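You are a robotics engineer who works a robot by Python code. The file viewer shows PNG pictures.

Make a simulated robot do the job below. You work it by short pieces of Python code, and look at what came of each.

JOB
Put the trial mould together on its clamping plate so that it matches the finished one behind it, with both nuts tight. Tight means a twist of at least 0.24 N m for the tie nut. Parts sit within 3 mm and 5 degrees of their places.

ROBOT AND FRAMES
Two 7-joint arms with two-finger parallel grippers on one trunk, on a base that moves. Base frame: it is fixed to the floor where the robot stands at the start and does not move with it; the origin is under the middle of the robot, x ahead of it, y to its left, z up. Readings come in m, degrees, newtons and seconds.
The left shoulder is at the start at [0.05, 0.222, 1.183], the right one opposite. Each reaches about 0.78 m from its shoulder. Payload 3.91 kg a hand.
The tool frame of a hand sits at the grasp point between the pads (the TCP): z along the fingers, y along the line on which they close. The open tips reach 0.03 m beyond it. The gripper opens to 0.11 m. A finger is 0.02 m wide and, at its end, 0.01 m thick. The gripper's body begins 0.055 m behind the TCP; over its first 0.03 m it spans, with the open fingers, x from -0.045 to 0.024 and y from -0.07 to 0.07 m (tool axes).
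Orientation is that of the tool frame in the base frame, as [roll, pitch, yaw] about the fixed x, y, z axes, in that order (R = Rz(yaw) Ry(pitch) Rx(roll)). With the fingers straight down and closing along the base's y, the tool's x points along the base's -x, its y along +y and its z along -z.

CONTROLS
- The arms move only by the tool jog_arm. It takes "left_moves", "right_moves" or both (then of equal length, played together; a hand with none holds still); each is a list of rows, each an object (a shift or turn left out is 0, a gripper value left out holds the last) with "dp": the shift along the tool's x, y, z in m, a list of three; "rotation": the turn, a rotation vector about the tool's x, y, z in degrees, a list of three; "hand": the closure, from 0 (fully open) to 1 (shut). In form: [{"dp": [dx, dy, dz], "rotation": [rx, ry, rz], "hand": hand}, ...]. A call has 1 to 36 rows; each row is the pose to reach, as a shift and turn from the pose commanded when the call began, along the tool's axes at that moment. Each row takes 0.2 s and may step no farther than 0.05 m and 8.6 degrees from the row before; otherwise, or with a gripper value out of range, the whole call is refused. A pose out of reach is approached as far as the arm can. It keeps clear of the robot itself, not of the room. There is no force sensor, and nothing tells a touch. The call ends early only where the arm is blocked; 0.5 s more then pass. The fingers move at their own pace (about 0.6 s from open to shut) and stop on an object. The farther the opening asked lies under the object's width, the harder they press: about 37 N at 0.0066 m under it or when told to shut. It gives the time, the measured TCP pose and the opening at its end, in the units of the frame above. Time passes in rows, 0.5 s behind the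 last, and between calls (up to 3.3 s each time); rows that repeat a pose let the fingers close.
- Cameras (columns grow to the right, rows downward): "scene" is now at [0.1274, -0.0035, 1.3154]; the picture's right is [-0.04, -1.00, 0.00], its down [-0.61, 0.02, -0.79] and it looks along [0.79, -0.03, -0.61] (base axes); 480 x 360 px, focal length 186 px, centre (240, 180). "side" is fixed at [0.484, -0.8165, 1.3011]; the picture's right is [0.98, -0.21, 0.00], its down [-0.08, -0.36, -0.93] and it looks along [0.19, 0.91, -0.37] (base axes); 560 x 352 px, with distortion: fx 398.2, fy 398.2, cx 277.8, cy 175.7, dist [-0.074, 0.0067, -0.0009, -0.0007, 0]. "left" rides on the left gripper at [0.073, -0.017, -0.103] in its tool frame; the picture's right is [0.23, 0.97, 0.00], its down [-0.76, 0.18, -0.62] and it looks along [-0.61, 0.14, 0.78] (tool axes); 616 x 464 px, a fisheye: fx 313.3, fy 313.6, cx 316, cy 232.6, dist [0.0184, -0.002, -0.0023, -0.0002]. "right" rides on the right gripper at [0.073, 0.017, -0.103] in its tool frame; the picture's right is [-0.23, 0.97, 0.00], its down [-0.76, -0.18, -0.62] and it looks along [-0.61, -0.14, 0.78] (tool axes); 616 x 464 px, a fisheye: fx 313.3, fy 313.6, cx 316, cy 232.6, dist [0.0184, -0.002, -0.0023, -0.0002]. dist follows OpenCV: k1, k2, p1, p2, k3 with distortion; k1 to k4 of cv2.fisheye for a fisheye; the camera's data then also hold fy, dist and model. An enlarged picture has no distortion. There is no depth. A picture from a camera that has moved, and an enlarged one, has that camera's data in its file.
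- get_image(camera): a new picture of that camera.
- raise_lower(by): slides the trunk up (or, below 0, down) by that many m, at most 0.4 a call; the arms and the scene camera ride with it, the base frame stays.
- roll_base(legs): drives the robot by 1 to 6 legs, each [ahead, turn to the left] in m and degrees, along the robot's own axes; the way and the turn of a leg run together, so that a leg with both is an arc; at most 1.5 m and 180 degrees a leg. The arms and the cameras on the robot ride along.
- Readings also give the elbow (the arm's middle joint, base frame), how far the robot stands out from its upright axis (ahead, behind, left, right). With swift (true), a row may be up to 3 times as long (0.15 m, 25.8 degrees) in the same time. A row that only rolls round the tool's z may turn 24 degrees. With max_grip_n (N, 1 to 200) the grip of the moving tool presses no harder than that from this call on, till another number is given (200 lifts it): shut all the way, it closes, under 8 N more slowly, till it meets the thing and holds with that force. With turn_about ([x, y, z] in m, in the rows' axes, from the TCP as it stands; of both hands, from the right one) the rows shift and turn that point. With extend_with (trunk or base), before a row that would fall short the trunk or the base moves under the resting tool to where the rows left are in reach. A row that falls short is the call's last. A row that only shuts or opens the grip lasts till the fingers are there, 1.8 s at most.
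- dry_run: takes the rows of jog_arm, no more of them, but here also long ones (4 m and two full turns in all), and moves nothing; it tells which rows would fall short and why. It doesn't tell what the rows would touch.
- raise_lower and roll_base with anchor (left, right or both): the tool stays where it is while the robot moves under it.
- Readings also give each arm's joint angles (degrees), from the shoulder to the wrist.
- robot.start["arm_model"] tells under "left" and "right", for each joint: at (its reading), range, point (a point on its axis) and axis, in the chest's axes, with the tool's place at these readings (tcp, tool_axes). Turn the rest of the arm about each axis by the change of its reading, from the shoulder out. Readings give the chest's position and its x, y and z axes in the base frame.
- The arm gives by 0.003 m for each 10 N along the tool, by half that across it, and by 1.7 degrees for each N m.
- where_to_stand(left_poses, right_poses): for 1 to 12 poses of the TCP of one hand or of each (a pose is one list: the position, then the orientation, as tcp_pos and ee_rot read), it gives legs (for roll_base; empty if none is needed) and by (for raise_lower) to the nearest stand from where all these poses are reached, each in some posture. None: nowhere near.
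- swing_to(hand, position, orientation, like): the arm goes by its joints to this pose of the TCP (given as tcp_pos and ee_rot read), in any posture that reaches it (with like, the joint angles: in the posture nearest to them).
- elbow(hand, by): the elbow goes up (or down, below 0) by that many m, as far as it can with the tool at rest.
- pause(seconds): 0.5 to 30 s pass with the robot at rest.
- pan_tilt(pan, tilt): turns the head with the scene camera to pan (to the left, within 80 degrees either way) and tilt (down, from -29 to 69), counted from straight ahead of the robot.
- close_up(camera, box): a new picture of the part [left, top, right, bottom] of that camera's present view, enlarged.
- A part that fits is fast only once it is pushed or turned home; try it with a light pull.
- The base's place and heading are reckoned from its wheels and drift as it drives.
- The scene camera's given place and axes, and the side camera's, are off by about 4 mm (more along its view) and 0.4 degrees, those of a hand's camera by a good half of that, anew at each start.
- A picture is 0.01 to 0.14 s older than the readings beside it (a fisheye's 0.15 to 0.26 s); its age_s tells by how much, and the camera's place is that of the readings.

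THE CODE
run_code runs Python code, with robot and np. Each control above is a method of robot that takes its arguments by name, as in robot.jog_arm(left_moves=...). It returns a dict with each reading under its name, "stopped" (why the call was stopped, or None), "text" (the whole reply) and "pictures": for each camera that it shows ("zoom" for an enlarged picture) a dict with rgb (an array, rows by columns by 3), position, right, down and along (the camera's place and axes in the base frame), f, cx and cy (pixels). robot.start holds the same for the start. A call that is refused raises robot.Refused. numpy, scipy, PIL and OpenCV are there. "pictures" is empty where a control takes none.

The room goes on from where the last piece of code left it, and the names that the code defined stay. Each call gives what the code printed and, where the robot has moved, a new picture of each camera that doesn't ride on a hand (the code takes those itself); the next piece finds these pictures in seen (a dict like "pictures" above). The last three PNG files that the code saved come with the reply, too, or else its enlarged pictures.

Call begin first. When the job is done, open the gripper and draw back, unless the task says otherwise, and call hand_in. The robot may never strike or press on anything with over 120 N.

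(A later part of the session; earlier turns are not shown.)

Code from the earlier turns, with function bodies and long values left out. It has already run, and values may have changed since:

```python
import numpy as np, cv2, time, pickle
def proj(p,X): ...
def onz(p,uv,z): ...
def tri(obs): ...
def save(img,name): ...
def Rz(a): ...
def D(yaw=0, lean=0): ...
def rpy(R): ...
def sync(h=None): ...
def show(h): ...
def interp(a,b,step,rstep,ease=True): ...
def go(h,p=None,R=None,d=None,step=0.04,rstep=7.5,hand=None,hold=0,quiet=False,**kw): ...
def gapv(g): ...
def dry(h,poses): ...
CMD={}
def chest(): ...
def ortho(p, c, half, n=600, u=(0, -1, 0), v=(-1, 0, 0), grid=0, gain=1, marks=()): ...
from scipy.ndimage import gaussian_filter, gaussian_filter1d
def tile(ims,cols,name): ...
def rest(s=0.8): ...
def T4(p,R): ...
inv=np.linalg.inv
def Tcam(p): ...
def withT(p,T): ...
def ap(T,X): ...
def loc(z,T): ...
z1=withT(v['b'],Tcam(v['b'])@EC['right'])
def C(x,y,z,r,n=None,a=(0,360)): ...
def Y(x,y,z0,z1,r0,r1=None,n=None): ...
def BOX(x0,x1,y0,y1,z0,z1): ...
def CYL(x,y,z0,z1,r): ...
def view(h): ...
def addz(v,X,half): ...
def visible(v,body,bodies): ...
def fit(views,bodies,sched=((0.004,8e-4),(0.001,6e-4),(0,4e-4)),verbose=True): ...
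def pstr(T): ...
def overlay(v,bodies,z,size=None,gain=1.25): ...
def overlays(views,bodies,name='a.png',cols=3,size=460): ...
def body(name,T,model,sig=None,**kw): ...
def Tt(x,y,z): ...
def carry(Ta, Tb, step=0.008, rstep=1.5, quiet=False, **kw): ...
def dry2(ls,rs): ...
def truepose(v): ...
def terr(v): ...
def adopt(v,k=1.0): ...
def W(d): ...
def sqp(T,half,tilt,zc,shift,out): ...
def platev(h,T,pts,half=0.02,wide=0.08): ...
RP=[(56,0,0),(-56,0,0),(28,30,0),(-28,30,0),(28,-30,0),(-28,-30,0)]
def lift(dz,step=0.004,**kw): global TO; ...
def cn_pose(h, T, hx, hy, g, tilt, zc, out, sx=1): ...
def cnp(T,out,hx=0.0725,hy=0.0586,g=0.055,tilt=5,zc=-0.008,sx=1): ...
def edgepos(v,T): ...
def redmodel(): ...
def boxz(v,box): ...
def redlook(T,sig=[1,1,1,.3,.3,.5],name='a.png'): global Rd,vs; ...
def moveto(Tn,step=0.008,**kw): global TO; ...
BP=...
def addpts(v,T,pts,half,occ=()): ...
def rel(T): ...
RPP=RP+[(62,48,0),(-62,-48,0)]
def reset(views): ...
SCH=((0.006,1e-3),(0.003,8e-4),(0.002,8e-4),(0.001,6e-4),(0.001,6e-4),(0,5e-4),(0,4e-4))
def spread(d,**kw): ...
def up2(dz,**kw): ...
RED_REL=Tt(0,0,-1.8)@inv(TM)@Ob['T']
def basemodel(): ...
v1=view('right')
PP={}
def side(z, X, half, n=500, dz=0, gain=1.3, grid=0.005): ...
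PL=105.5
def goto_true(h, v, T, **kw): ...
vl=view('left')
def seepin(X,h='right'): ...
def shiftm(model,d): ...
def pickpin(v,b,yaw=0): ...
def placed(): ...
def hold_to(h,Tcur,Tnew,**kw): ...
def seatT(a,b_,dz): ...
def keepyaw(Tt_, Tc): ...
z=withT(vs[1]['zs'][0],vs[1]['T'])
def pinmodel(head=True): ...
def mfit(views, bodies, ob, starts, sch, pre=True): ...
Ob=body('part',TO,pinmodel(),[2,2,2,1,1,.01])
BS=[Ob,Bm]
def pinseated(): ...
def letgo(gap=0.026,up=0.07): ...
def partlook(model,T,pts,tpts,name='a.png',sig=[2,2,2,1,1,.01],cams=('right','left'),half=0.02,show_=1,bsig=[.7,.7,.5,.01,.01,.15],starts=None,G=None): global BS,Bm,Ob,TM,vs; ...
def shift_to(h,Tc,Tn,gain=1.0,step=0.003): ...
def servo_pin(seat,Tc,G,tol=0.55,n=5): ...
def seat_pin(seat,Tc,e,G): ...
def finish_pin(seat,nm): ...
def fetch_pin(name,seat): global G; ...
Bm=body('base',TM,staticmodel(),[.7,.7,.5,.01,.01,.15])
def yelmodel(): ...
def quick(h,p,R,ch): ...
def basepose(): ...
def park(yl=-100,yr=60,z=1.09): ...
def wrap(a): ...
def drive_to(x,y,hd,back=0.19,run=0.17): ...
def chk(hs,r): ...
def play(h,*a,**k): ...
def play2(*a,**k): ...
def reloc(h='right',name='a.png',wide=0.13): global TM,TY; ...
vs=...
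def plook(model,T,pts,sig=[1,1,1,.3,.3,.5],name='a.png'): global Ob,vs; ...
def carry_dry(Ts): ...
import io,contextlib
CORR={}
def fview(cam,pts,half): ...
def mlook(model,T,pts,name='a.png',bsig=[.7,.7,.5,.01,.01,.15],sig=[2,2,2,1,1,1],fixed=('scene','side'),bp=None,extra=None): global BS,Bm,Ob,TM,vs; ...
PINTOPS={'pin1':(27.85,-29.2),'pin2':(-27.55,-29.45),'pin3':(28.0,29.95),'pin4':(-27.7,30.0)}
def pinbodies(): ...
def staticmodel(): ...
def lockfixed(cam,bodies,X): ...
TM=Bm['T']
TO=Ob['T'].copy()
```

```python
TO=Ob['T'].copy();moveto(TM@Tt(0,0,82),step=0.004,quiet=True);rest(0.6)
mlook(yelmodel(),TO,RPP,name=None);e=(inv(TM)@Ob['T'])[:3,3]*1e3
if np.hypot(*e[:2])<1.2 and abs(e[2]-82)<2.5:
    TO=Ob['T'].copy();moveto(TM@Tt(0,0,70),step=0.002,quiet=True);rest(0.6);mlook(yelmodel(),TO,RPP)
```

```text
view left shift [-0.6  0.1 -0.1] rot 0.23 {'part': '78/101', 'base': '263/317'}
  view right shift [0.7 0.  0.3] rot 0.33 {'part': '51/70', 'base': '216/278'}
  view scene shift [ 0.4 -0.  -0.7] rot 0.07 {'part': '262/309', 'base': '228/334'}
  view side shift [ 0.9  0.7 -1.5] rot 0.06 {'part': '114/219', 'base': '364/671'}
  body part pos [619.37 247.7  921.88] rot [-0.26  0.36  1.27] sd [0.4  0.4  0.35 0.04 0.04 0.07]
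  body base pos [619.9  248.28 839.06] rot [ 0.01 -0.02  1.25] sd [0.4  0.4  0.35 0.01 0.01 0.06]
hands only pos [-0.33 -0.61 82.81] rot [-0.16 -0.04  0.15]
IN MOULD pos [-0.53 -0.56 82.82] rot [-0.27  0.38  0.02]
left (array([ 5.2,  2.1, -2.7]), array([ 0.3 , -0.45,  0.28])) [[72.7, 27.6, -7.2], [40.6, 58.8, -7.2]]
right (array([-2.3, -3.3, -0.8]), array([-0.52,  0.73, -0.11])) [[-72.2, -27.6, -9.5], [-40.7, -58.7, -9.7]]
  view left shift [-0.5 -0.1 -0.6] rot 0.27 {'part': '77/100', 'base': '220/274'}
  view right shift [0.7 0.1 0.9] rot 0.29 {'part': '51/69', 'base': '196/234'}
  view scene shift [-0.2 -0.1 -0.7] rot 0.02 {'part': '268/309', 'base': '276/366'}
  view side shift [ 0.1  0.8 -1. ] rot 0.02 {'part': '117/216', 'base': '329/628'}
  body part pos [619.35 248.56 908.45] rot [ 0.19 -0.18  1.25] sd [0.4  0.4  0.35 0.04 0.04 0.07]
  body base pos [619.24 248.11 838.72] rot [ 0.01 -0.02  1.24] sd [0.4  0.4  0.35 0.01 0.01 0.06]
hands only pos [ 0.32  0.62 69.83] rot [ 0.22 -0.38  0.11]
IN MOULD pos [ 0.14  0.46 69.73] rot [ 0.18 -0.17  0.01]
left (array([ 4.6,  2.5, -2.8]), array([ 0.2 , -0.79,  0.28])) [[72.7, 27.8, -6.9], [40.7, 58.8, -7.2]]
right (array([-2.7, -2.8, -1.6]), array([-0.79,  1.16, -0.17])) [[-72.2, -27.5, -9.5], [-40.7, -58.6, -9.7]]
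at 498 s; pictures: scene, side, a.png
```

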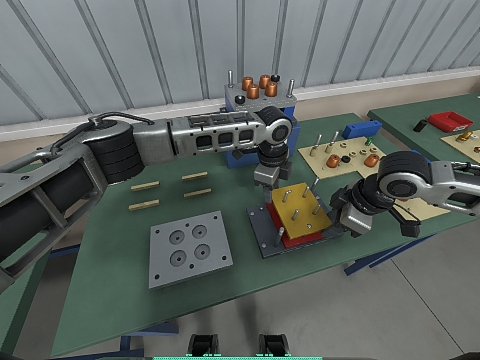

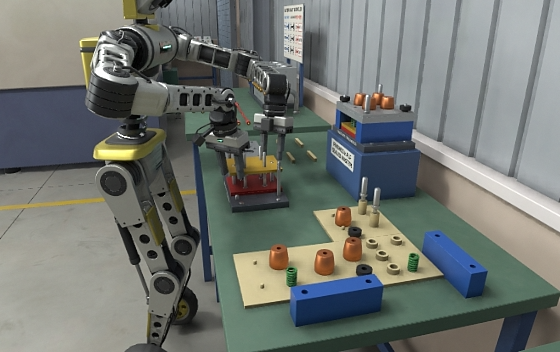

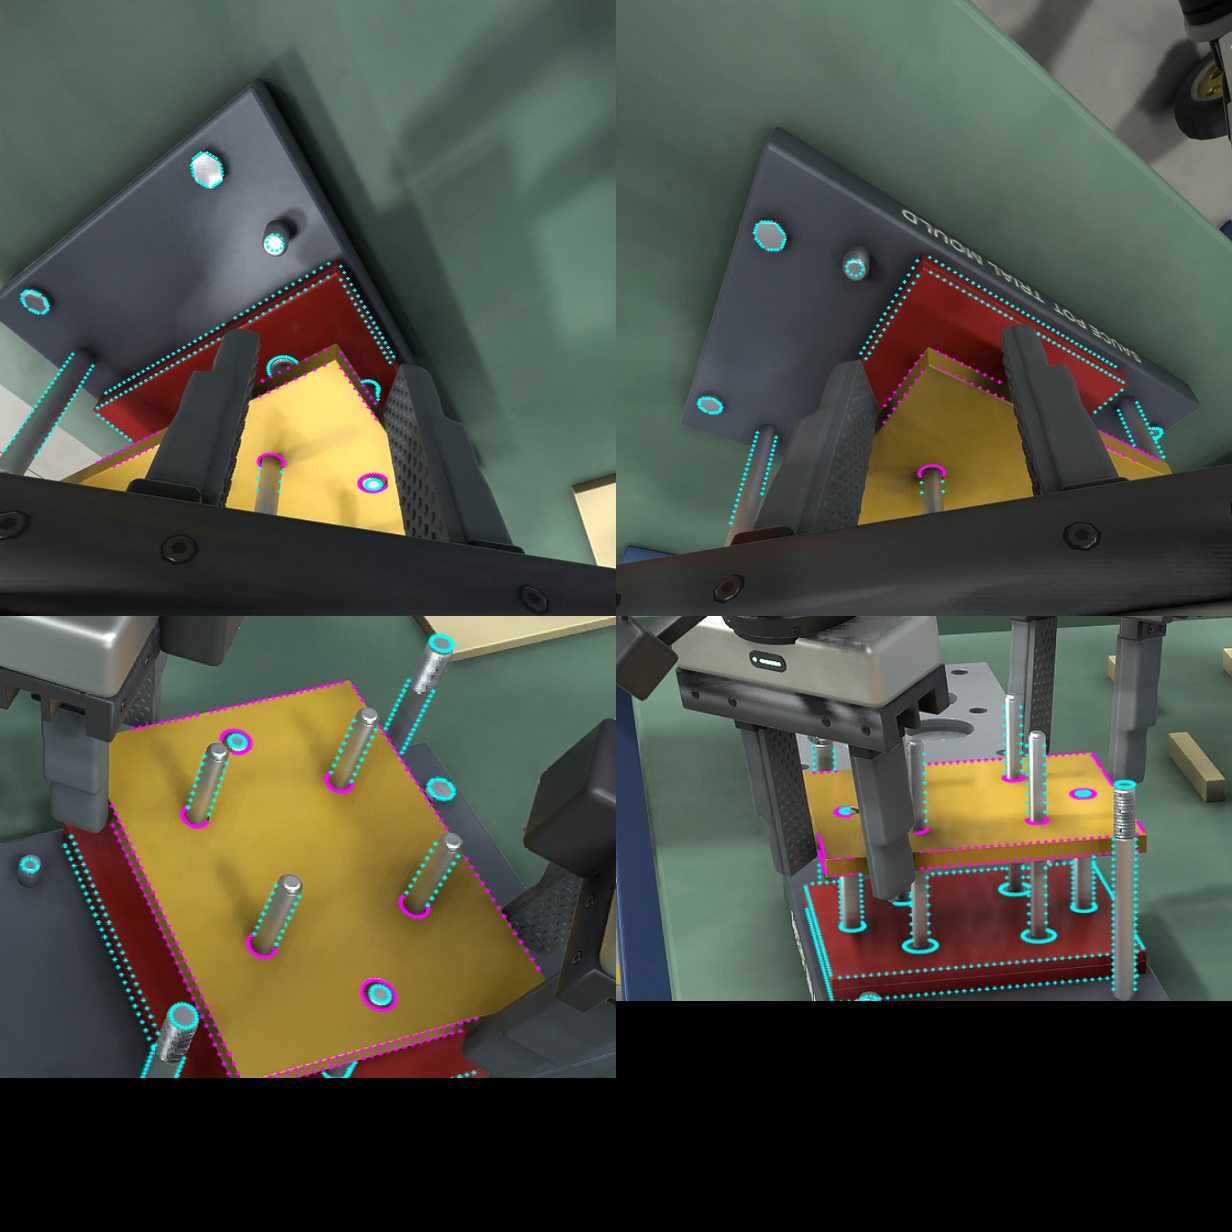

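```python
TO=Ob['T'].copy();moveto(TM@Tt(0,0,36),step=0.004,quiet=True);rest(0.6)
mlook(yelmodel(),TO,RPP,name=None,fixed=('scene',));e=(inv(TM)@Ob['T'])[:3,3]*1e3
for v in vs[:2]: print('pin tops in tool',np.round(ap(inv(truepose(v))@TM,[[x*1e-3,y*1e-3,0.1126+0.012] for x,y in PINTOPS.values()])*1e3).tolist())
if np.hypot(*e[:2])<1.2 and abs(e[2]-36)<2.5:
    TO=Ob['T'].copy();moveto(TM@Tt(0,0,23.5),step=0.002,quiet=True);rest(0.6);mlook(yelmodel(),TO,RPP)
```

```text
view left shift [-0.2  0.3 -1. ] rot 0.30 {'part': '55/83', 'base': '139/174'}
  view right shift [ 0.2 -0.3  0.3] rot 0.25 {'part': '54/69', 'base': '111/144'}
  view scene shift [ 0.4  0.4 -0.1] rot 0.08 {'part': '178/233', 'base': '298/412'}
  body part pos [619.52 248.13 875.15] rot [-0.49  0.27  1.38] sd [0.4  0.4  0.35 0.05 0.05 0.07]
  body base pos [619.22 248.42 839.66] rot [ 0.02 -0.02  1.21] sd [0.4  0.4  0.35 0.01 0.01 0.07]
hands only pos [ 0.45 -0.14 35.53] rot [-0.38  0.08  0.24]
IN MOULD pos [ 0.31 -0.29 35.49] rot [-0.5   0.29  0.17]
left (array([ 4.7,  2.6, -3. ]), array([ 0.19, -0.83,  0.25])) [[72.6, 27.8, -6.9], [40.7, 58.9, -7.1]]
right (array([-2.6, -3.3, -0.4]), array([-0.47,  1.  ,  0.04])) [[-72.5, -27.7, -9.1], [-40.9, -58.8, -9.6]]
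pin tops in tool [[-94.0, 30.0, -56.0], [-133.0, -9.0, -51.0], [-52.0, -11.0, -62.0], [-91.0, -51.0, -57.0]]
pin tops in tool [[-96.0, -49.0, -54.0], [-58.0, -10.0, -61.0], [-138.0, -8.0, -46.0], [-99.0, 32.0, -53.0]]
  view left shift [-0.5  0.1 -0.8] rot 0.34 {'part': '63/87', 'base': '128/159'}
  view right shift [0.4 0.1 1. ] rot 0.21 {'part': '55/70', 'base': '116/124'}
  view scene shift [ 0.7  0.4 -0.7] rot 0.13 {'part': '183/226', 'base': '334/433'}
  view side shift [2.2 0.7 2.9] rot 0.20 {'part': '104/186', 'base': '216/342'}
  body part pos [619.68 247.49 862.72] rot [ 0.74 -0.78  1.05] sd [0.4  0.4  0.35 0.05 0.04 0.07]
  body base pos [619.8  247.95 839.28] rot [ 0.02 -0.02  1.2 ] sd [0.4  0.4  0.35 0.01 0.01 0.07]
hands only pos [ 0.15 -0.2  23.57] rot [ 0.89 -1.1  -0.04]
IN MOULD pos [-0.11 -0.44 23.44] rot [ 0.72 -0.76 -0.15]
left (array([ 5.3,  1.7, -1.8]), array([ 0.25, -0.87,  0.29])) [[72.6, 27.9, -6.6], [40.5, 58.9, -6.8]]
right (array([-2.3, -4.1, -1.7]), array([-0.38,  0.88,  0.14])) [[-72.7, -27.9, -8.6], [-41.0, -58.8, -9.1]]
at 504 s; pictures: scene, side, a.png
```

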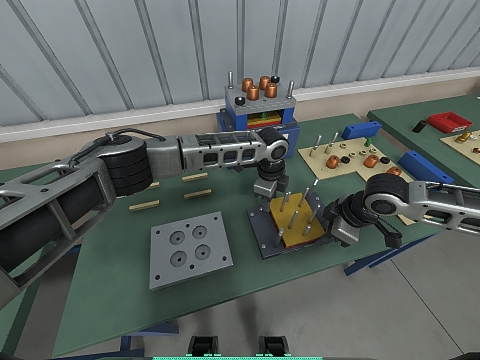

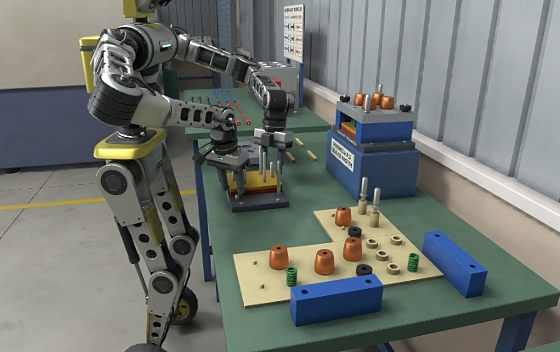

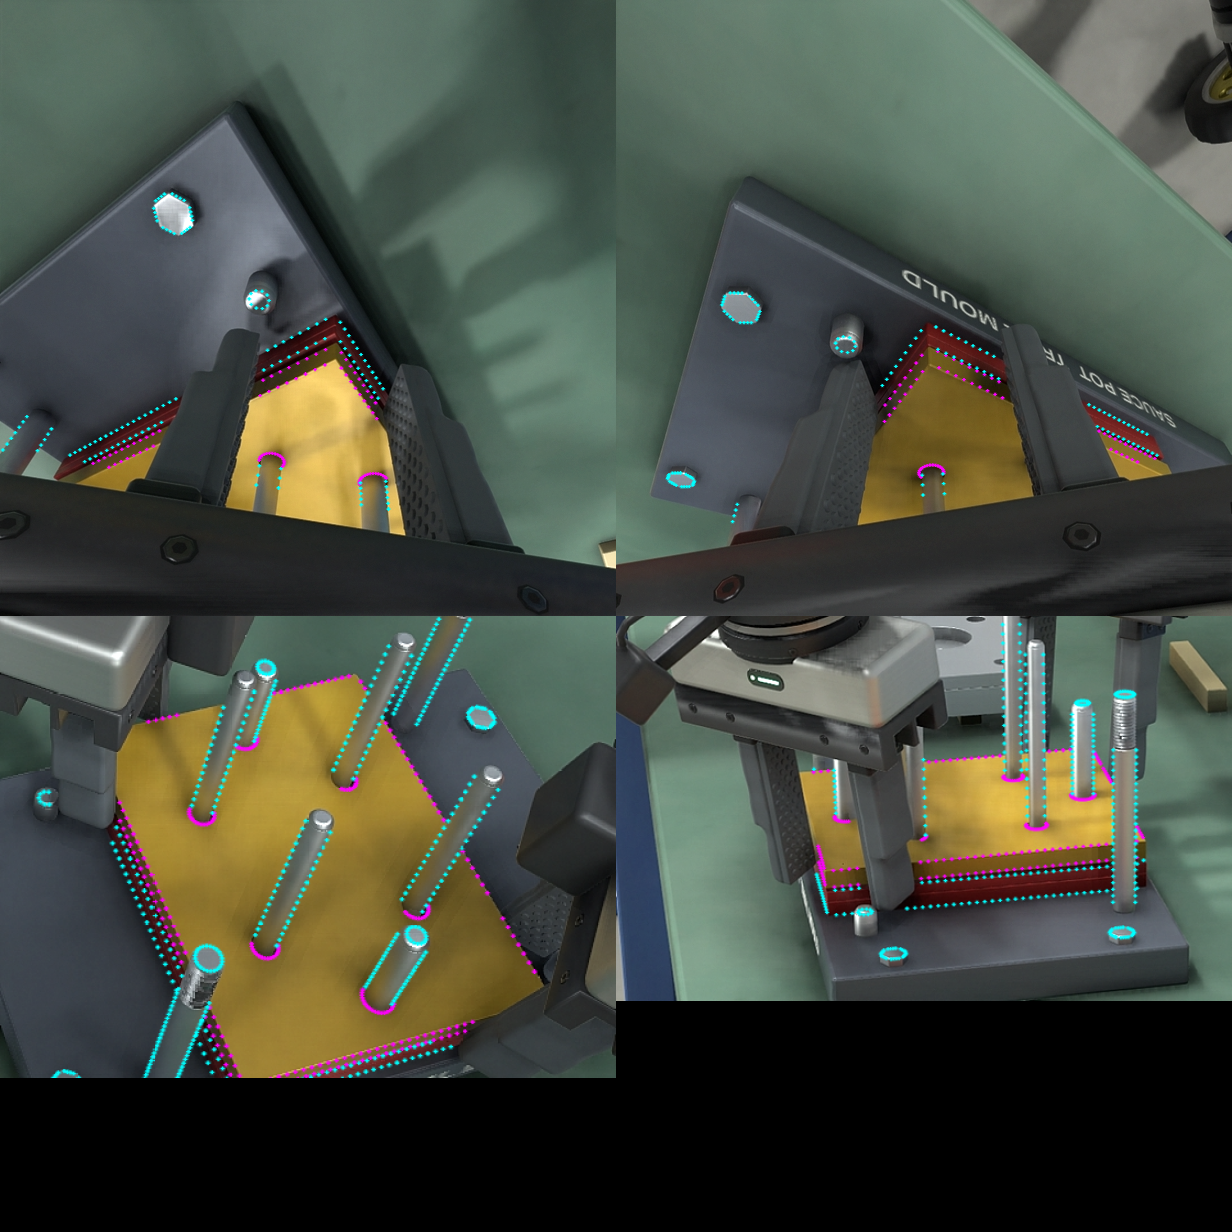

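```python
TO=Ob['T'].copy();moveto(TM@Tt(0,0,21.7),step=0.002,quiet=True)
spread(0.006,step=0.0015,quiet=True)
play2([CMD['left']]*2,[CMD['right']]*2,gapv(0.052),gapv(0.052))
up2(0.008,step=0.004,quiet=True);spread(0.006,step=0.004,quiet=True);up2(0.03,step=0.01,quiet=True);up2(0.10,step=0.025);rest()
mlook(yelmodel(),TM@Tt(0,0,20),RPP,sig=[1,1,2,.3,.3,.5])
```

```text
left t=513 pos [0.6894 0.3096 1.0232] meas-cmd mm [0.6 0.6 0.7] rot [-0.08 -0.07  0.31] gap 0.0519 q [83.1, 1.4, -83.0, 74.5, 87.9, -88.7, -45.9] stopped None
right t=513 pos [0.5474 0.186  1.0193] meas-cmd mm [ 0.5 -2.5 -0.1] rot [-0.15  0.   -0.05] gap 0.0519 q [74.4, 74.9, -76.9, 133.6, 86.4, -80.4, -3.0] stopped None
  view left shift [-1.  -1.  -0.8] rot 0.36 {'part': '157/229', 'base': '351/481'}
  view right shift [1.1 0.8 0.4] rot 0.20 {'part': '216/268', 'base': '455/520'}
  view scene shift [-0.1  0.1  0.2] rot 0.01 {'part': '179/271', 'base': '327/464'}
  view side shift [0.7 0.1 0.6] rot 0.04 {'part': '161/289', 'base': '352/532'}
  body part pos [619.01 248.32 860.69] rot [ 0.08 -0.17  1.08] sd [0.38 0.37 0.35 0.03 0.03 0.06]
  body base pos [619.86 248.48 839.77] rot [ 0.02 -0.02  1.26] sd [0.38 0.37 0.35 0.01 0.01 0.06]
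hands only pos [-0.87 -0.15 20.94] rot [ 0.04 -0.16 -0.18]
IN MOULD pos [-0.85 -0.14 20.92] rot [ 0.06 -0.15 -0.18]
left (array([ 0.2,  0.5, -1.3]), array([ 0.13, -0.4 ,  0.26])) [[80.3, 31.7, 132.1], [43.0, 67.8, 132.2]]
right (array([ 0.5, -1.9,  0.1]), array([-0.26,  0.2 ,  0.01])) [[-80.2, -30.9, 131.6], [-43.1, -67.2, 131.4]]
at 514 s; pictures: scene, side, a.png
```

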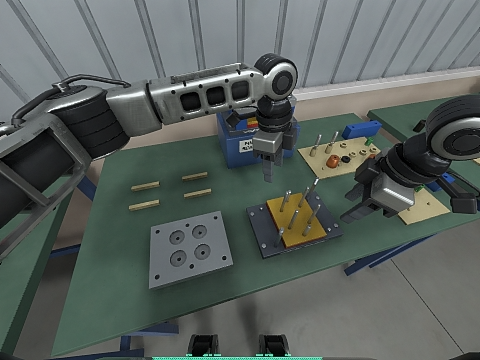

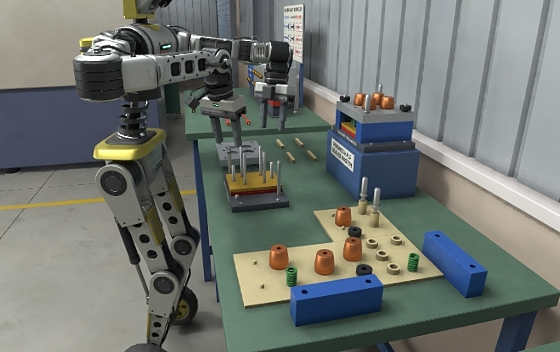

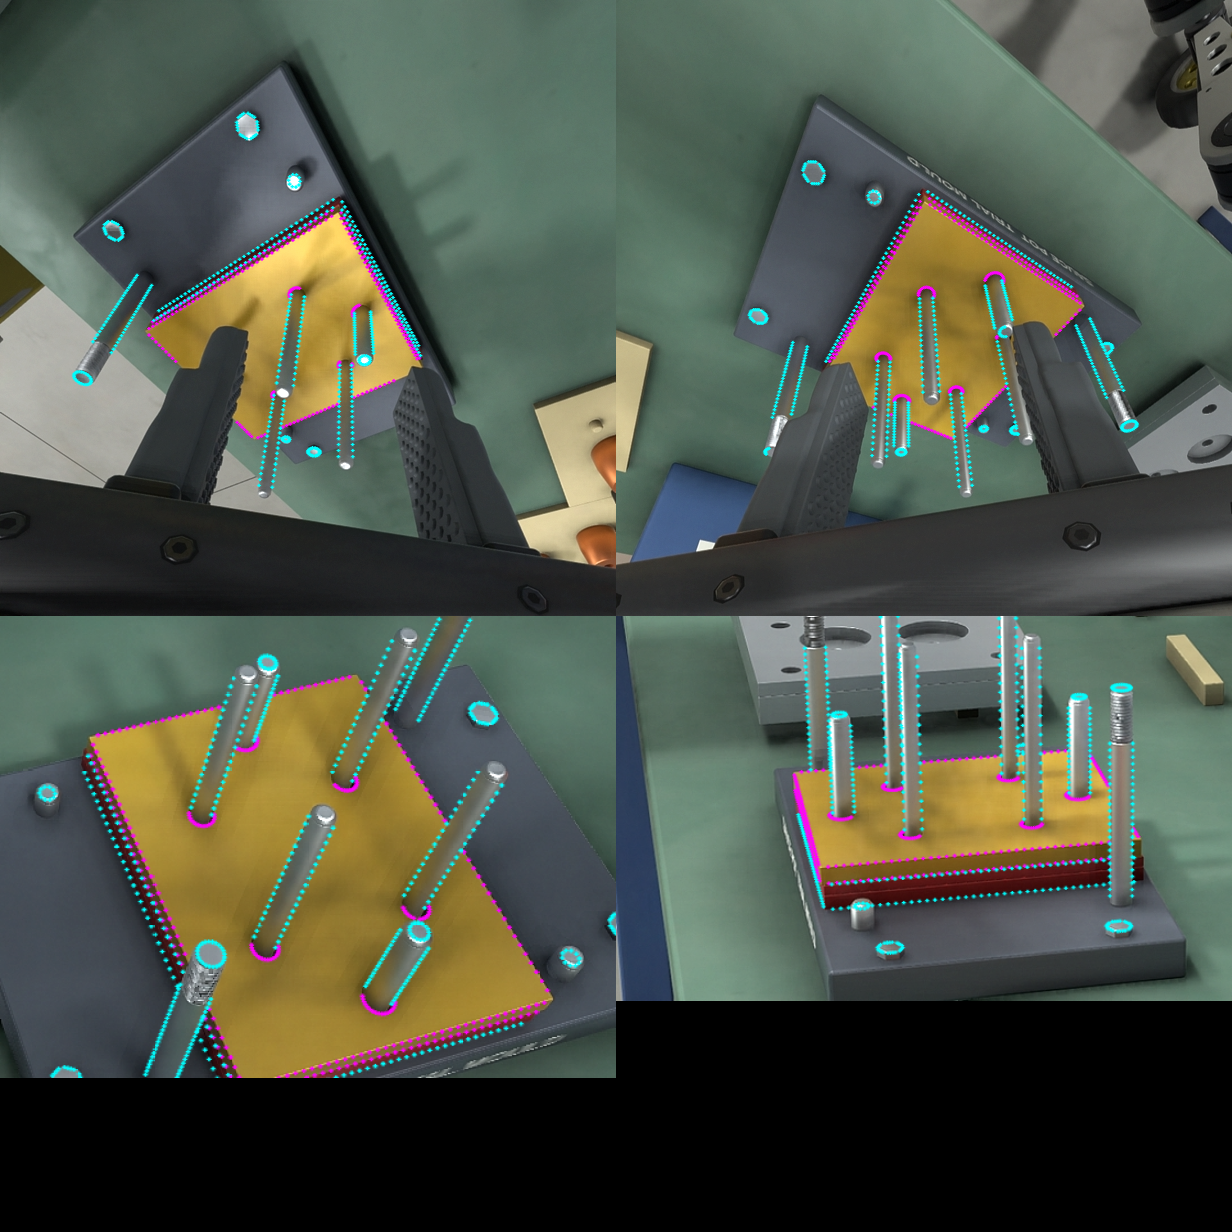

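```python
YEL_REL=inv(TM)@Ob['T']
def staticmodel():
    a=basemodel();y=yelmodel();y=shiftm(([p for p in y[0] if not(p[0]=='line' and p[1][2]<-0.001)],[BOX(-72.5,72.5,-58.6,58.6,-20,0)]),YEL_REL[:3,3]);P=a[0]+y[0];S=a[1]+y[1]
    for n,(x,y) in PINTOPS.items(): S.append(CYL(x,y,7,112,4.5))
    return P,S
PPM={k:ap(inv(T4([0.6326,0.252,0.8397],Rz(1.25))),X) for k,X in PP.items()}   # parts in the mould's frame
park(yl=-100,yr=40)
drive_to(0.305,0.086,20)
go('right',ap(TM,[-0.02,-0.02,0.22]),D(30),hand=0);rest()
v,dT=reloc()
```

```text
{'robot x, y, heading': [0.1009, 0.5509, -14.3], 'chest position': [0.0988, 0.5494, 1.2219], 'trunk travel left (down, up)': [-0.464, 0.018], 'stands out': [0.421, 0.293, 0.53, 0.529], 'head pan, tilt': [0.1, 50.1], 'left_elbow': [0.4297, 0.9445, 1.2106], 'right_elbow': [0.1992, 0.0417, 1.2133]}
{'robot x, y, heading': [0.1104, 0.0364, 17.1], 'chest position': [0.1077, 0.0356, 1.2226], 'trunk travel left (down, up)': [-0.464, 0.018], 'stands out': [0.422, 0.293, 0.531, 0.528], 'head pan, tilt': [0.1, 50.1], 'left_elbow': [0.1848, 0.545, 1.2078], 'right_elbow': [0.461, -0.3399, 1.2125]}
{'robot x, y, heading': [0.3, 0.0988, 17.2], 'chest position': [0.302, 0.0962, 1.2216], 'trunk travel left (down, up)': [-0.464, 0.018], 'stands out': [0.422, 0.293, 0.53, 0.529], 'head pan, tilt': [0.1, 50.1], 'left_elbow': [0.3782, 0.6043, 1.2088], 'right_elbow': [0.6544, -0.2797, 1.2159]}
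right t=535 pos [0.6022 0.2289 1.0598] meas-cmd mm [2.  0.9 0. ] rot [-0.05  0.09 -0.2 ] gap 0.1102 q [85.5, 8.3, -80.6, 106.9, 88.3, -99.7, 85.4] stopped None
base pos [607.16 246.36 837.08] rot [ 0.03 -0.03  1.06] (229, 593) moved [-12.7  -2.1  -2.7]
at 536 s; pictures: scene, side, a.png
```

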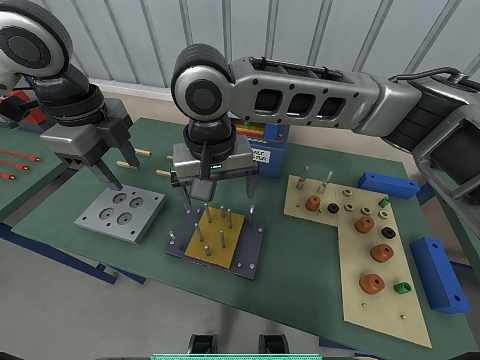

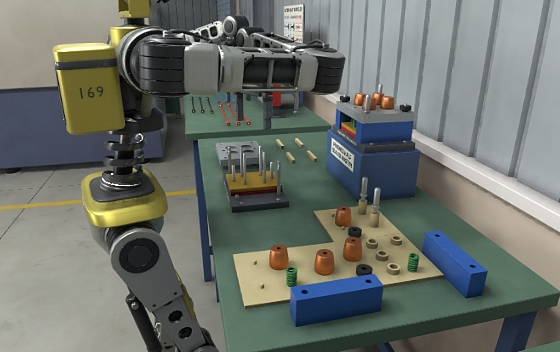

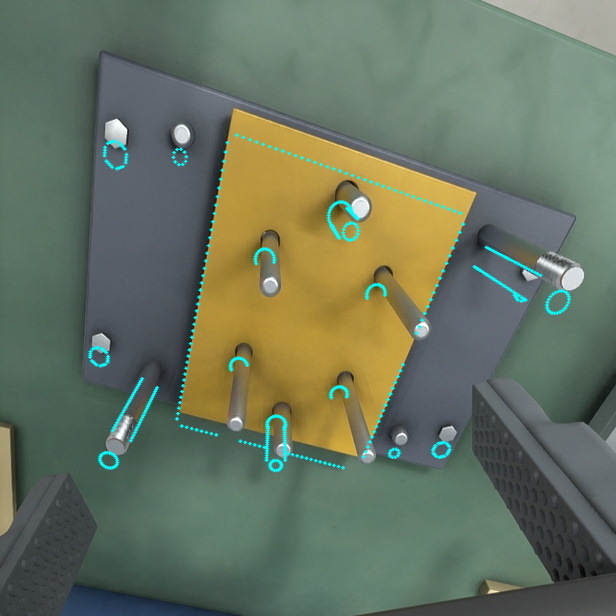

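```python
def coarse(v,b,z,rng=0.04,step=0.0015,yaws=np.arange(-4,4.1,1),bodies=None):
    Xl,Tl,I=visible(v,b,bodies or [b]);k=max(1,len(Xl)//300);Xl,Tl=Xl[::k],Tl[::k];zz=withT(z,v['T'])
    im=np.sqrt(z['rgb'].astype(np.float32)+5);sc_=z['f']/np.linalg.norm(b['T'][:3,3]-v['T'][:3,3]);s=max(1.2,0.5*step*sc_)
    gy,gx=np.gradient(gaussian_filter(im,(1,1,0)),axis=(0,1));A=[]
    for a in np.radians(np.arange(0,180,15)): A.append(gaussian_filter(np.minimum(np.linalg.norm(gx*np.cos(a)+gy*np.sin(a),axis=2),0.3),s))
    A=np.array(A);H,Wd=A.shape[1:];g=np.arange(-rng,rng+1e-9,step);dx,dy=np.meshgrid(g,g);d=np.c_[dx.ravel(),dy.ravel(),0*dx.ravel()];best=(-1,None)
    for y in yaws:
        T=b['T']@T4([0,0,0],Rz(y));X=ap(T,Xl);t=proj(zz,X+Tl@T[:3,:3].T*1e-4)-proj(zz,X);o=np.round((np.degrees(np.arctan2(t[:,1],t[:,0]))+90)%180/15).astype(int)%12
        uv=proj(zz,(X[None]+d[:,None]).reshape(-1,3)).reshape(len(d),-1,2).astype(int);ok=(uv>=0).all(2)&(uv[...,0]<Wd)&(uv[...,1]<H)
        S=(A[o[None],np.clip(uv[...,1],0,H-1),np.clip(uv[...,0],0,Wd-1)]*ok).sum(1);j=S.argmax()
        if S[j]>best[0]: best=(S[j],W(d[j])@T)
    b['T']=best[1];return b
def flat(T,z=None):
    return T4([T[0,3],T[1,3],T[2,3] if z is None else z],Rz(rpy(T[:3,:3])[2]))
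def reloc(h='right',name='a.png',wide=0.14,rng=0.045):
    global TM
    v=view(h);z=addz(v,ap(TM,[0,0,0.04]),wide)
    Bm=body('base',flat(TM,0.8396),staticmodel(),[3,3,.4,.01,.01,1]);coarse(v,Bm,z,rng)
    with contextlib.redirect_stdout(io.StringIO()):
        fit([v],[Bm],SCH[1:4]);addpts(v,Bm['T'],BP+RP,0.022);fit([v],[Bm],SCH[2:])
    print('base',pstr(Bm['T']),Bm['q'],'moved',np.round((Bm['T']-TM)[:3,3]*1e3,1));TM=flat(Bm['T'])
    if name: save(overlay(v,[Bm],v['zs'][0]),name)
    assert Bm['q'][0]>0.6*Bm['q'][1];return v
v=reloc();print(terr(v),ap(inv(TM),basepose()[:3,3]))
```

```text
base pos [601.82 251.73 839.64] rot [ 0.   -0.    1.53] (480, 600) moved [-5.3  5.4  2.6]
(array([1.9, 0.5, 0.2]), array([-0.07,  0.16, -0.13])) [-0.3053 -0.1446 -0.8396]
at 536 s; pictures: a.png
```

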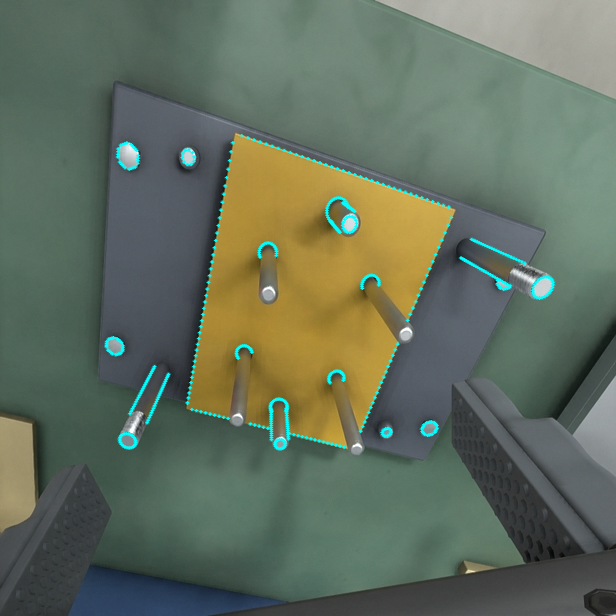

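```python
adopt(v,0.7)
def M2W(x,y,z): return ap(TM,np.array([x,y,z])*1e-3)
def observer(y=180,z=88,lean=32,x=0):
    p=CMD['left'][0];R=TM[:3,:3]@D(-90,lean)
    if np.linalg.norm(p-M2W(x,y,z))>0.06: go('left',M2W(x,y+25,215),R,hand=0,quiet=True)
    go('left',M2W(x,y,z),R,step=0.03,quiet=True)
observer()
go('right',M2W(-20,-250,220),D(0),quiet=True);go('right',M2W(0,-480,130),D(0));rest()
vl=view('left');addpts(vl,TM,BP,0.022);z=addz(vl,M2W(0,58,12),0.03);addz(vl,M2W(0,0,40),0.11)
Bm=body('base',TM,staticmodel(),[1,1,.5,.01,.01,.3]);fit([vl],[Bm],SCH[1:])
im=ortho(loc(withT(z,vl['T']),Bm['T']),[0,0.0586,0.011],0.015,n=600,u=(1,0,0),v=(0,0,-1),grid=0.002,gain=1.8)
v1=view('right');z1=boxz(v1,[130,0,450,320]);tile([im,z1['rgb']],2,'a.png')
```

```text
LAG right 27.3 ['right hand out of reach, approached as far as the arm can: row 8 (row 8: joint 4 at its end (1 is at the shoulder); short by 0.016 m and 2.0 degrees)', "right joints allow a turn about the tool's z of: [60.0, -280.0]"]
Traceback (most recent call last):
  File "code85", line 9, in <module>
    go('right',M2W(-20,-250,220),D(0),quiet=True);go('right',M2W(0,-480,130),D(0));rest()
    ~~^^^^^^^^^^^^^^^^^^^^^^^^^^^^^^^^^^^^^^^^^^^
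  File "code73", line 10, in play
    def play(h,*a,**k): r=_play(h,*a,**k);chk([h],r);return r
                                          ~~~^^^^^^^
  File "code73", line 9, in chk
    if e>0.012: raise Halt('%s is %.0f mm off'%(h,e*1e3))
                ^^^^^^^^^^^^^^^^^^^^^^^^^^^^^^^^^^^^^^^^^
Halt: right is 27 mm off
at 543 s; pictures: scene, side
```

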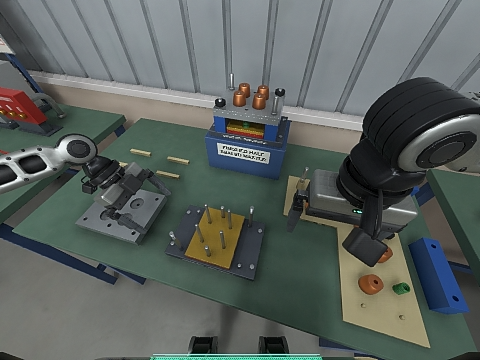

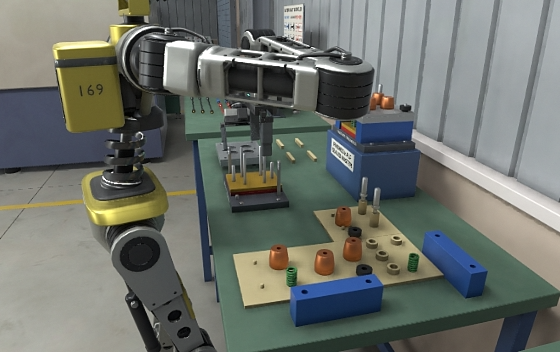

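```python
def shoulder(h):
    c,Rc=chest();return c+Rc@[0.05,0.222*(1 if h=='left' else -1),0]
def arc(h,p,R=None,rmin=0.27,step=0.035,hand=None,quiet=True,**kw):
    p=np.array(p,float);R=CMD[h][1] if R is None else R;s=shoulder(h);ps=interp(CMD[h],(p,R),step*0.85,7);out=[]
    r0=np.linalg.norm((CMD[h][0]-s)[:2]);r1=np.linalg.norm((p-s)[:2]);tot=np.linalg.norm(p-CMD[h][0])
    for q,Rq in ps:
        d=(q-s)[:2];r=np.linalg.norm(d);lim=min(rmin,r0+0.6*np.linalg.norm(q-CMD[h][0]),r1+0.6*np.linalg.norm(q-p));q=q.copy()
        if r<lim: q[:2]=s[:2]+d*lim/r
        out.append((q,Rq))
    r=play(h,out,None if hand is None else [hand]*len(out),**kw)
    if not quiet: show(h)
    return r
sync('right');go('right',d=[0.04,0,0],R=D(0))
arc('right',M2W(20,-480,130),D(0),quiet=False);rest()
vl=view('left');addpts(vl,TM,BP,0.022);z=addz(vl,M2W(0,58,12),0.03);addz(vl,M2W(0,0,40),0.11)
Bm=body('base',TM,staticmodel(),[1,1,.5,.01,.01,.3]);fit([vl],[Bm],SCH[1:])
im=ortho(loc(withT(z,vl['T']),Bm['T']),[0,0.0586,0.011],0.015,n=600,u=(1,0,0),v=(0,0,-1),grid=0.002,gain=1.8)
v1=view('right');z1=boxz(v1,[130,0,450,320]);tile([im,z1['rgb']],2,'a.png')
```

```text
right t=544 pos [0.6289 0.0297 1.0593] meas-cmd mm [-1.6  1.1 -0.1] rot [-0.4  0.  -0. ] gap 0.1102 q [81.7, 50.9, -75.3, 136.9, 92.5, -99.8, 102.8] stopped None
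right t=547 pos [ 0.6368 -0.2316  0.9694] meas-cmd mm [ 2.2 -4.  -0.2] rot [-0.2 -0.1 -0.1] gap 0.1102 q [65.5, 111.0, -86.3, 134.5, 82.2, -70.4, 42.3] stopped None
  view left shift [-0.2 -0.3 -0.1] rot 0.09 {'base': '307/403'}
  body base pos [602.28 252.31 839.7 ] rot [-0.    0.    1.59] sd [0.67 0.57 0.41 0.01 0.01 0.1 ]
at 548 s; pictures: scene, side, a.png
```

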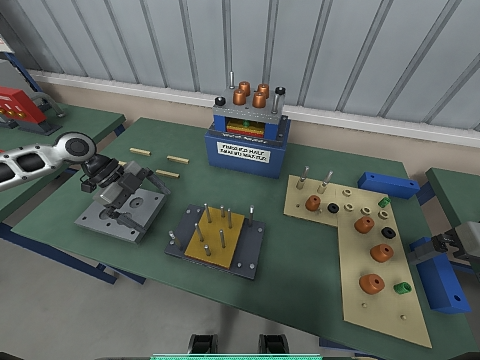

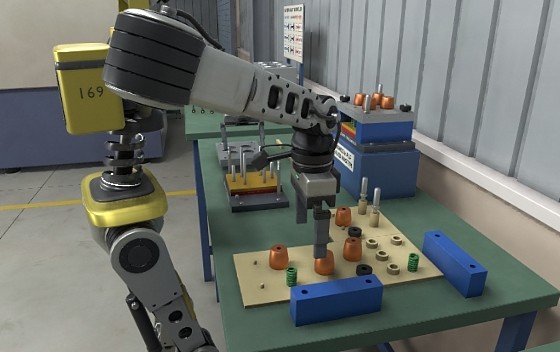

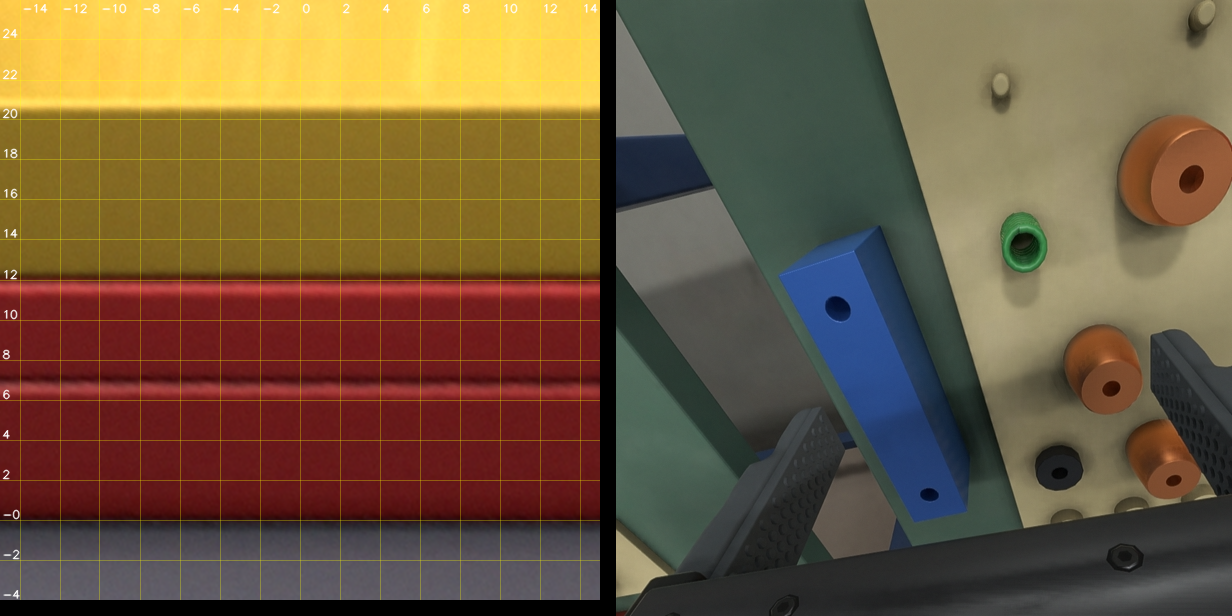

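```python
arc('right',M2W(70,-470,130),D(85));rest();v2=view('right');z2=boxz(v2,[150,0,500,350]);save(z2,'a.png')
```

```text
at 552 s; pictures: scene, side, a.png
```

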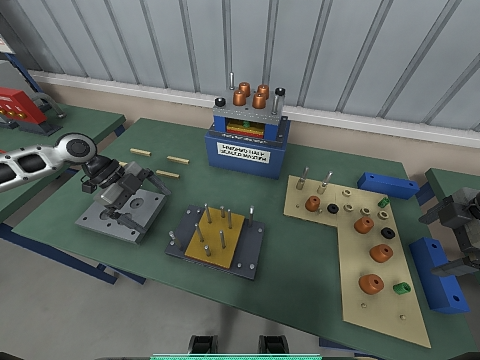

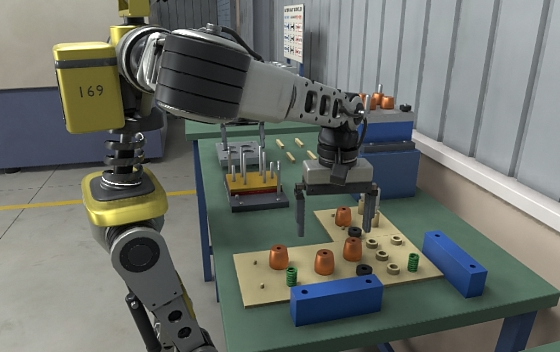

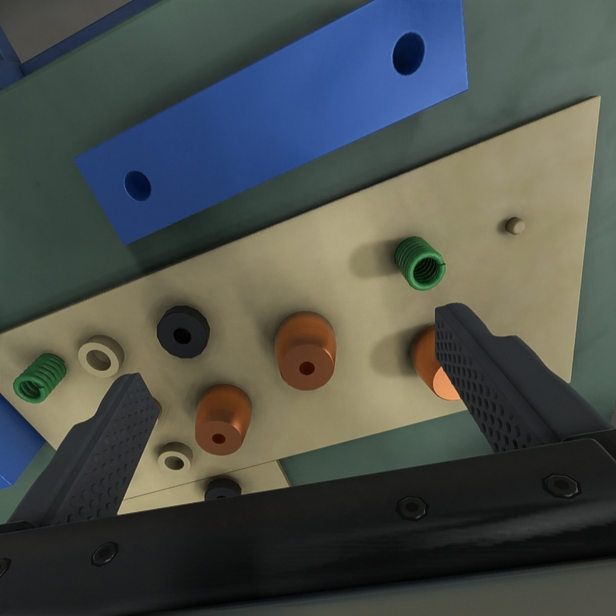

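```python
Q={}
for n,a,b_ in [('spring1',(1024-616,248),(425,270)),('blk1a',(838-616,309),(408,53)),('blk1b',(929-616,494),(138,186)),('core2',(1111-616,388),(307,368)),('core3',(1174-616,481),(219,439)),('nut2',(1059-616,473),(182,335)),('peg',(1001-616,85),(515,227))]:
    X,e=tri([(z1,a),(z2,b_)]);Q[n]=X;PPM[n]=ap(inv(TM),X);print(n,X,e,PPM[n])
Q['core1']=onz(z1,(1191-616,179),Q['core2'][2]);PPM['core1']=ap(inv(TM),Q['core1'])
zs_=addz(v2,Q['spring1']-[0,0,0.012],0.025);zc=addz(v2,Q['core2']-[0,0,0.018],0.035);zn=addz(v2,Q['nut2'],0.025)
bc=(Q['blk1a']+Q['blk1b'])/2;d=Q['blk1b']-Q['blk1a'];TB1=T4(bc,Rz(np.degrees(np.arctan2(d[1],d[0]))));print(np.linalg.norm(d),pstr(TB1))
tile([ortho(zs_,Q['spring1'],0.015,n=500,grid=0.005,gain=1.4),side(zs_,Q['spring1']-[0,0,0.015],0.03),zs_['rgb'][58:558,58:558],ortho(zc,Q['core2'],0.025,n=500,grid=0.005,gain=1.3),side(zc,Q['core2']-[0,0,0.02],0.04),ortho(zn,Q['nut2'],0.02,n=500,grid=0.005,gain=2)],3,'a.png')
save(ortho(loc(z1,TB1),[0,0,0],0.09,n=900,grid=0.01),'b.png')
```

```text
spring1 [ 0.611  -0.2071  0.8604] [0.0002 0.0002] [-0.0031 -0.4589  0.0208]
blk1a [ 0.6127 -0.2922  0.8766] [0.0004 0.0004] [-0.0036 -0.544   0.0369]
blk1b [ 0.7274 -0.2869  0.8766] [0.0001 0.0001] [ 0.1111 -0.5418  0.037 ]
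core2 [ 0.6848 -0.175   0.8688] [0.0002 0.0002] [ 0.0715 -0.4288  0.0291]
core3 [ 0.7565 -0.1416  0.87  ] [0.0003 0.0003] [ 0.1441 -0.3973  0.0303]
nut2 [ 0.7553 -0.2082  0.8452] [0.0003 0.0003] [ 0.1411 -0.4639  0.0055]
peg [ 0.555  -0.2045  0.8326] [0.0001 0.0001] [-0.059  -0.4548 -0.007 ]
0.1147466578970154 pos [ 670.04 -289.54  876.59] rot [0.   0.   2.67]
at 552 s; pictures: a.png, b.png
```

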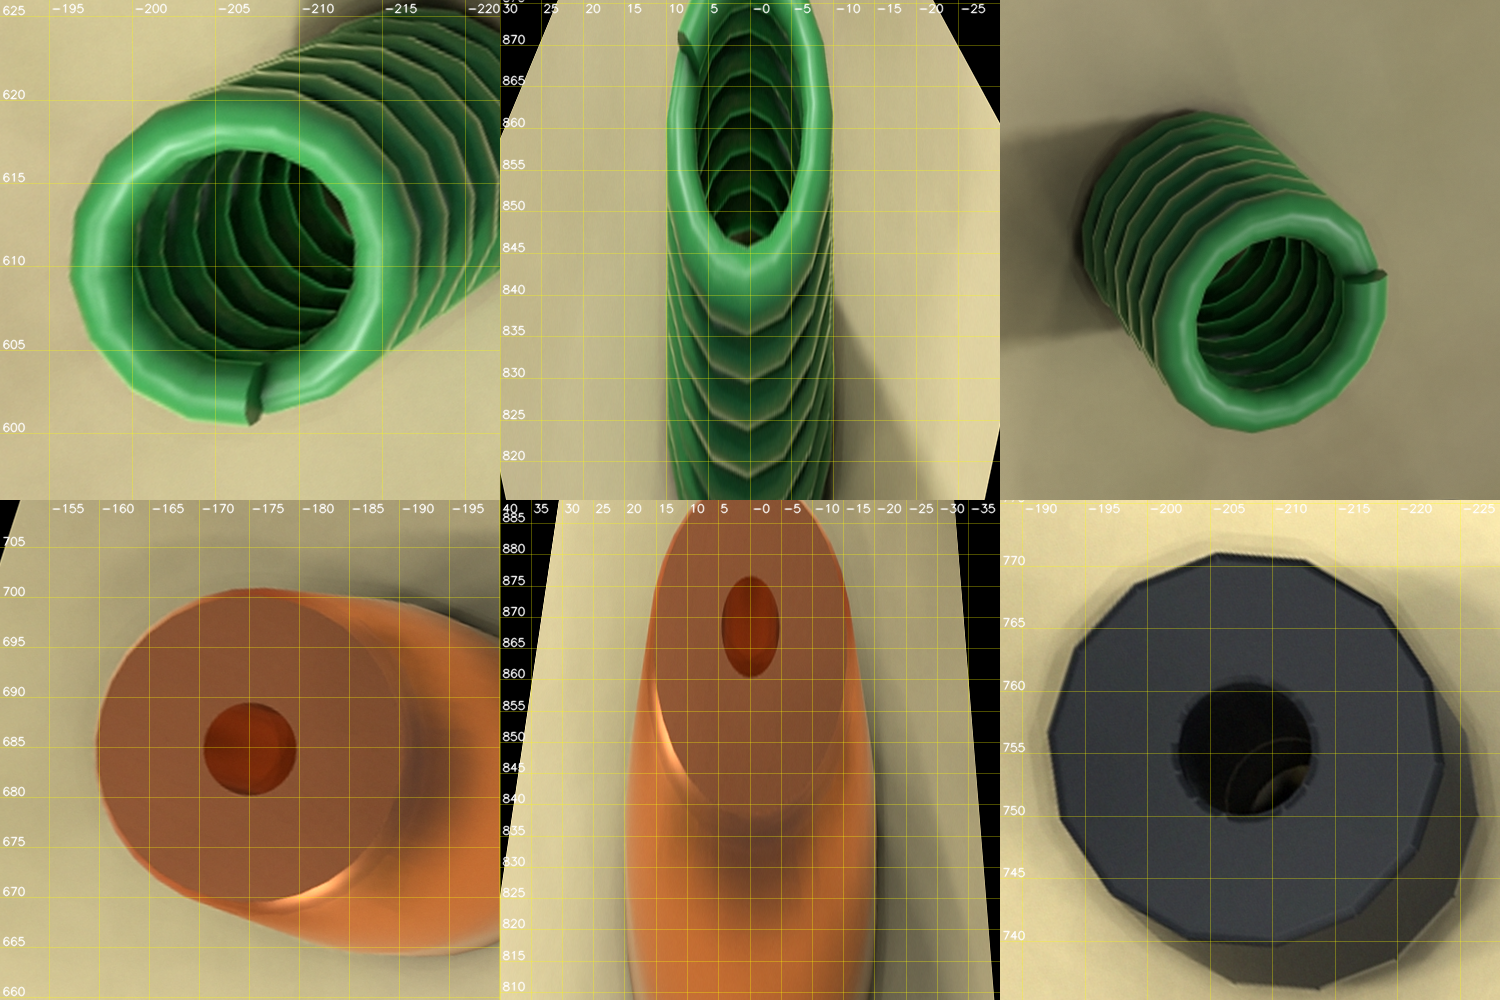

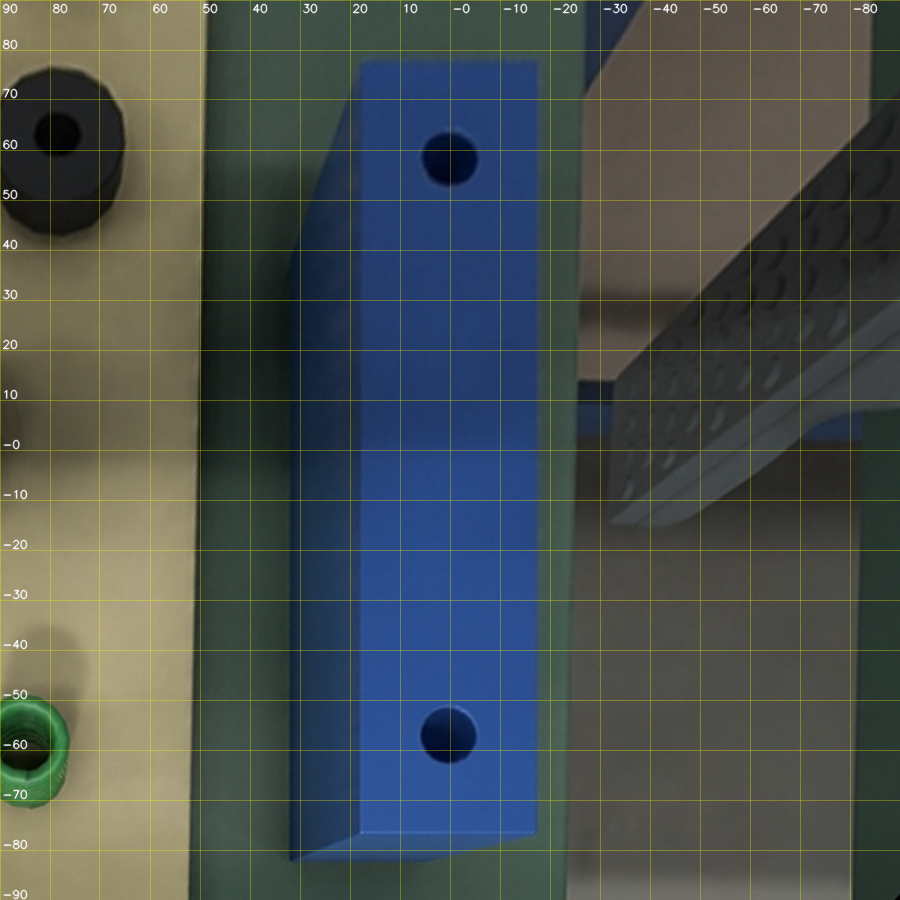

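```python
SH=34.0
def springmodel(): return [Y(0,0,2,SH-3,9.8,n=20),C(0,0,SH-2,10,30),C(0,0,SH-2,6.4,24)],[CYL(0,0,0,SH-2.2,9.7)]
def hover_fit(h,model,T,pts,half,sig=[3,3,.5,.01,.01,.01],name='a.png',rng=0.008,yaws=[0]):
    v=view(h)
    for X in pts: addz(v,ap(T,np.array(X)*1e-3),half)
    b=body('part',T,model,sig);coarse(v,b,v['zs'][-1],rng,0.0005,yaws)
    with contextlib.redirect_stdout(io.StringIO()): fit([v],[b],SCH[3:])
    print('found',pstr(b['T']),b['q'],'moved',np.round((b['T']-T)[:3,3]*1e3,1),'hand err',terr(v)[0])
    if name: overlays([v],[b],name,size=500)
    return v,b
TS=T4([*Q['spring1'][:2],0.826],np.eye(3))
print(dry('right',[(ap(TS,[0,0,0.085]),D(0)),(ap(TS,[0,0,0.046]),D(0))]))
arc('right',ap(TS,[0.01,0,0.13]),D(0),hand=gapv(0.036));go('right',ap(TS,[0,0,0.075]),quiet=True);rest(0.6)
v,b=hover_fit('right',springmodel(),TS,[(0,0,20)],0.025)
```

```text
every row is in reach
found pos [ 609.96 -205.9   826.07] rot [-0. -0.  0.] (83, 94) moved [-1.1  1.2  0.1] hand err [ 0.6 -0.2 -0.7]
at 558 s; pictures: scene, side, a.png
```

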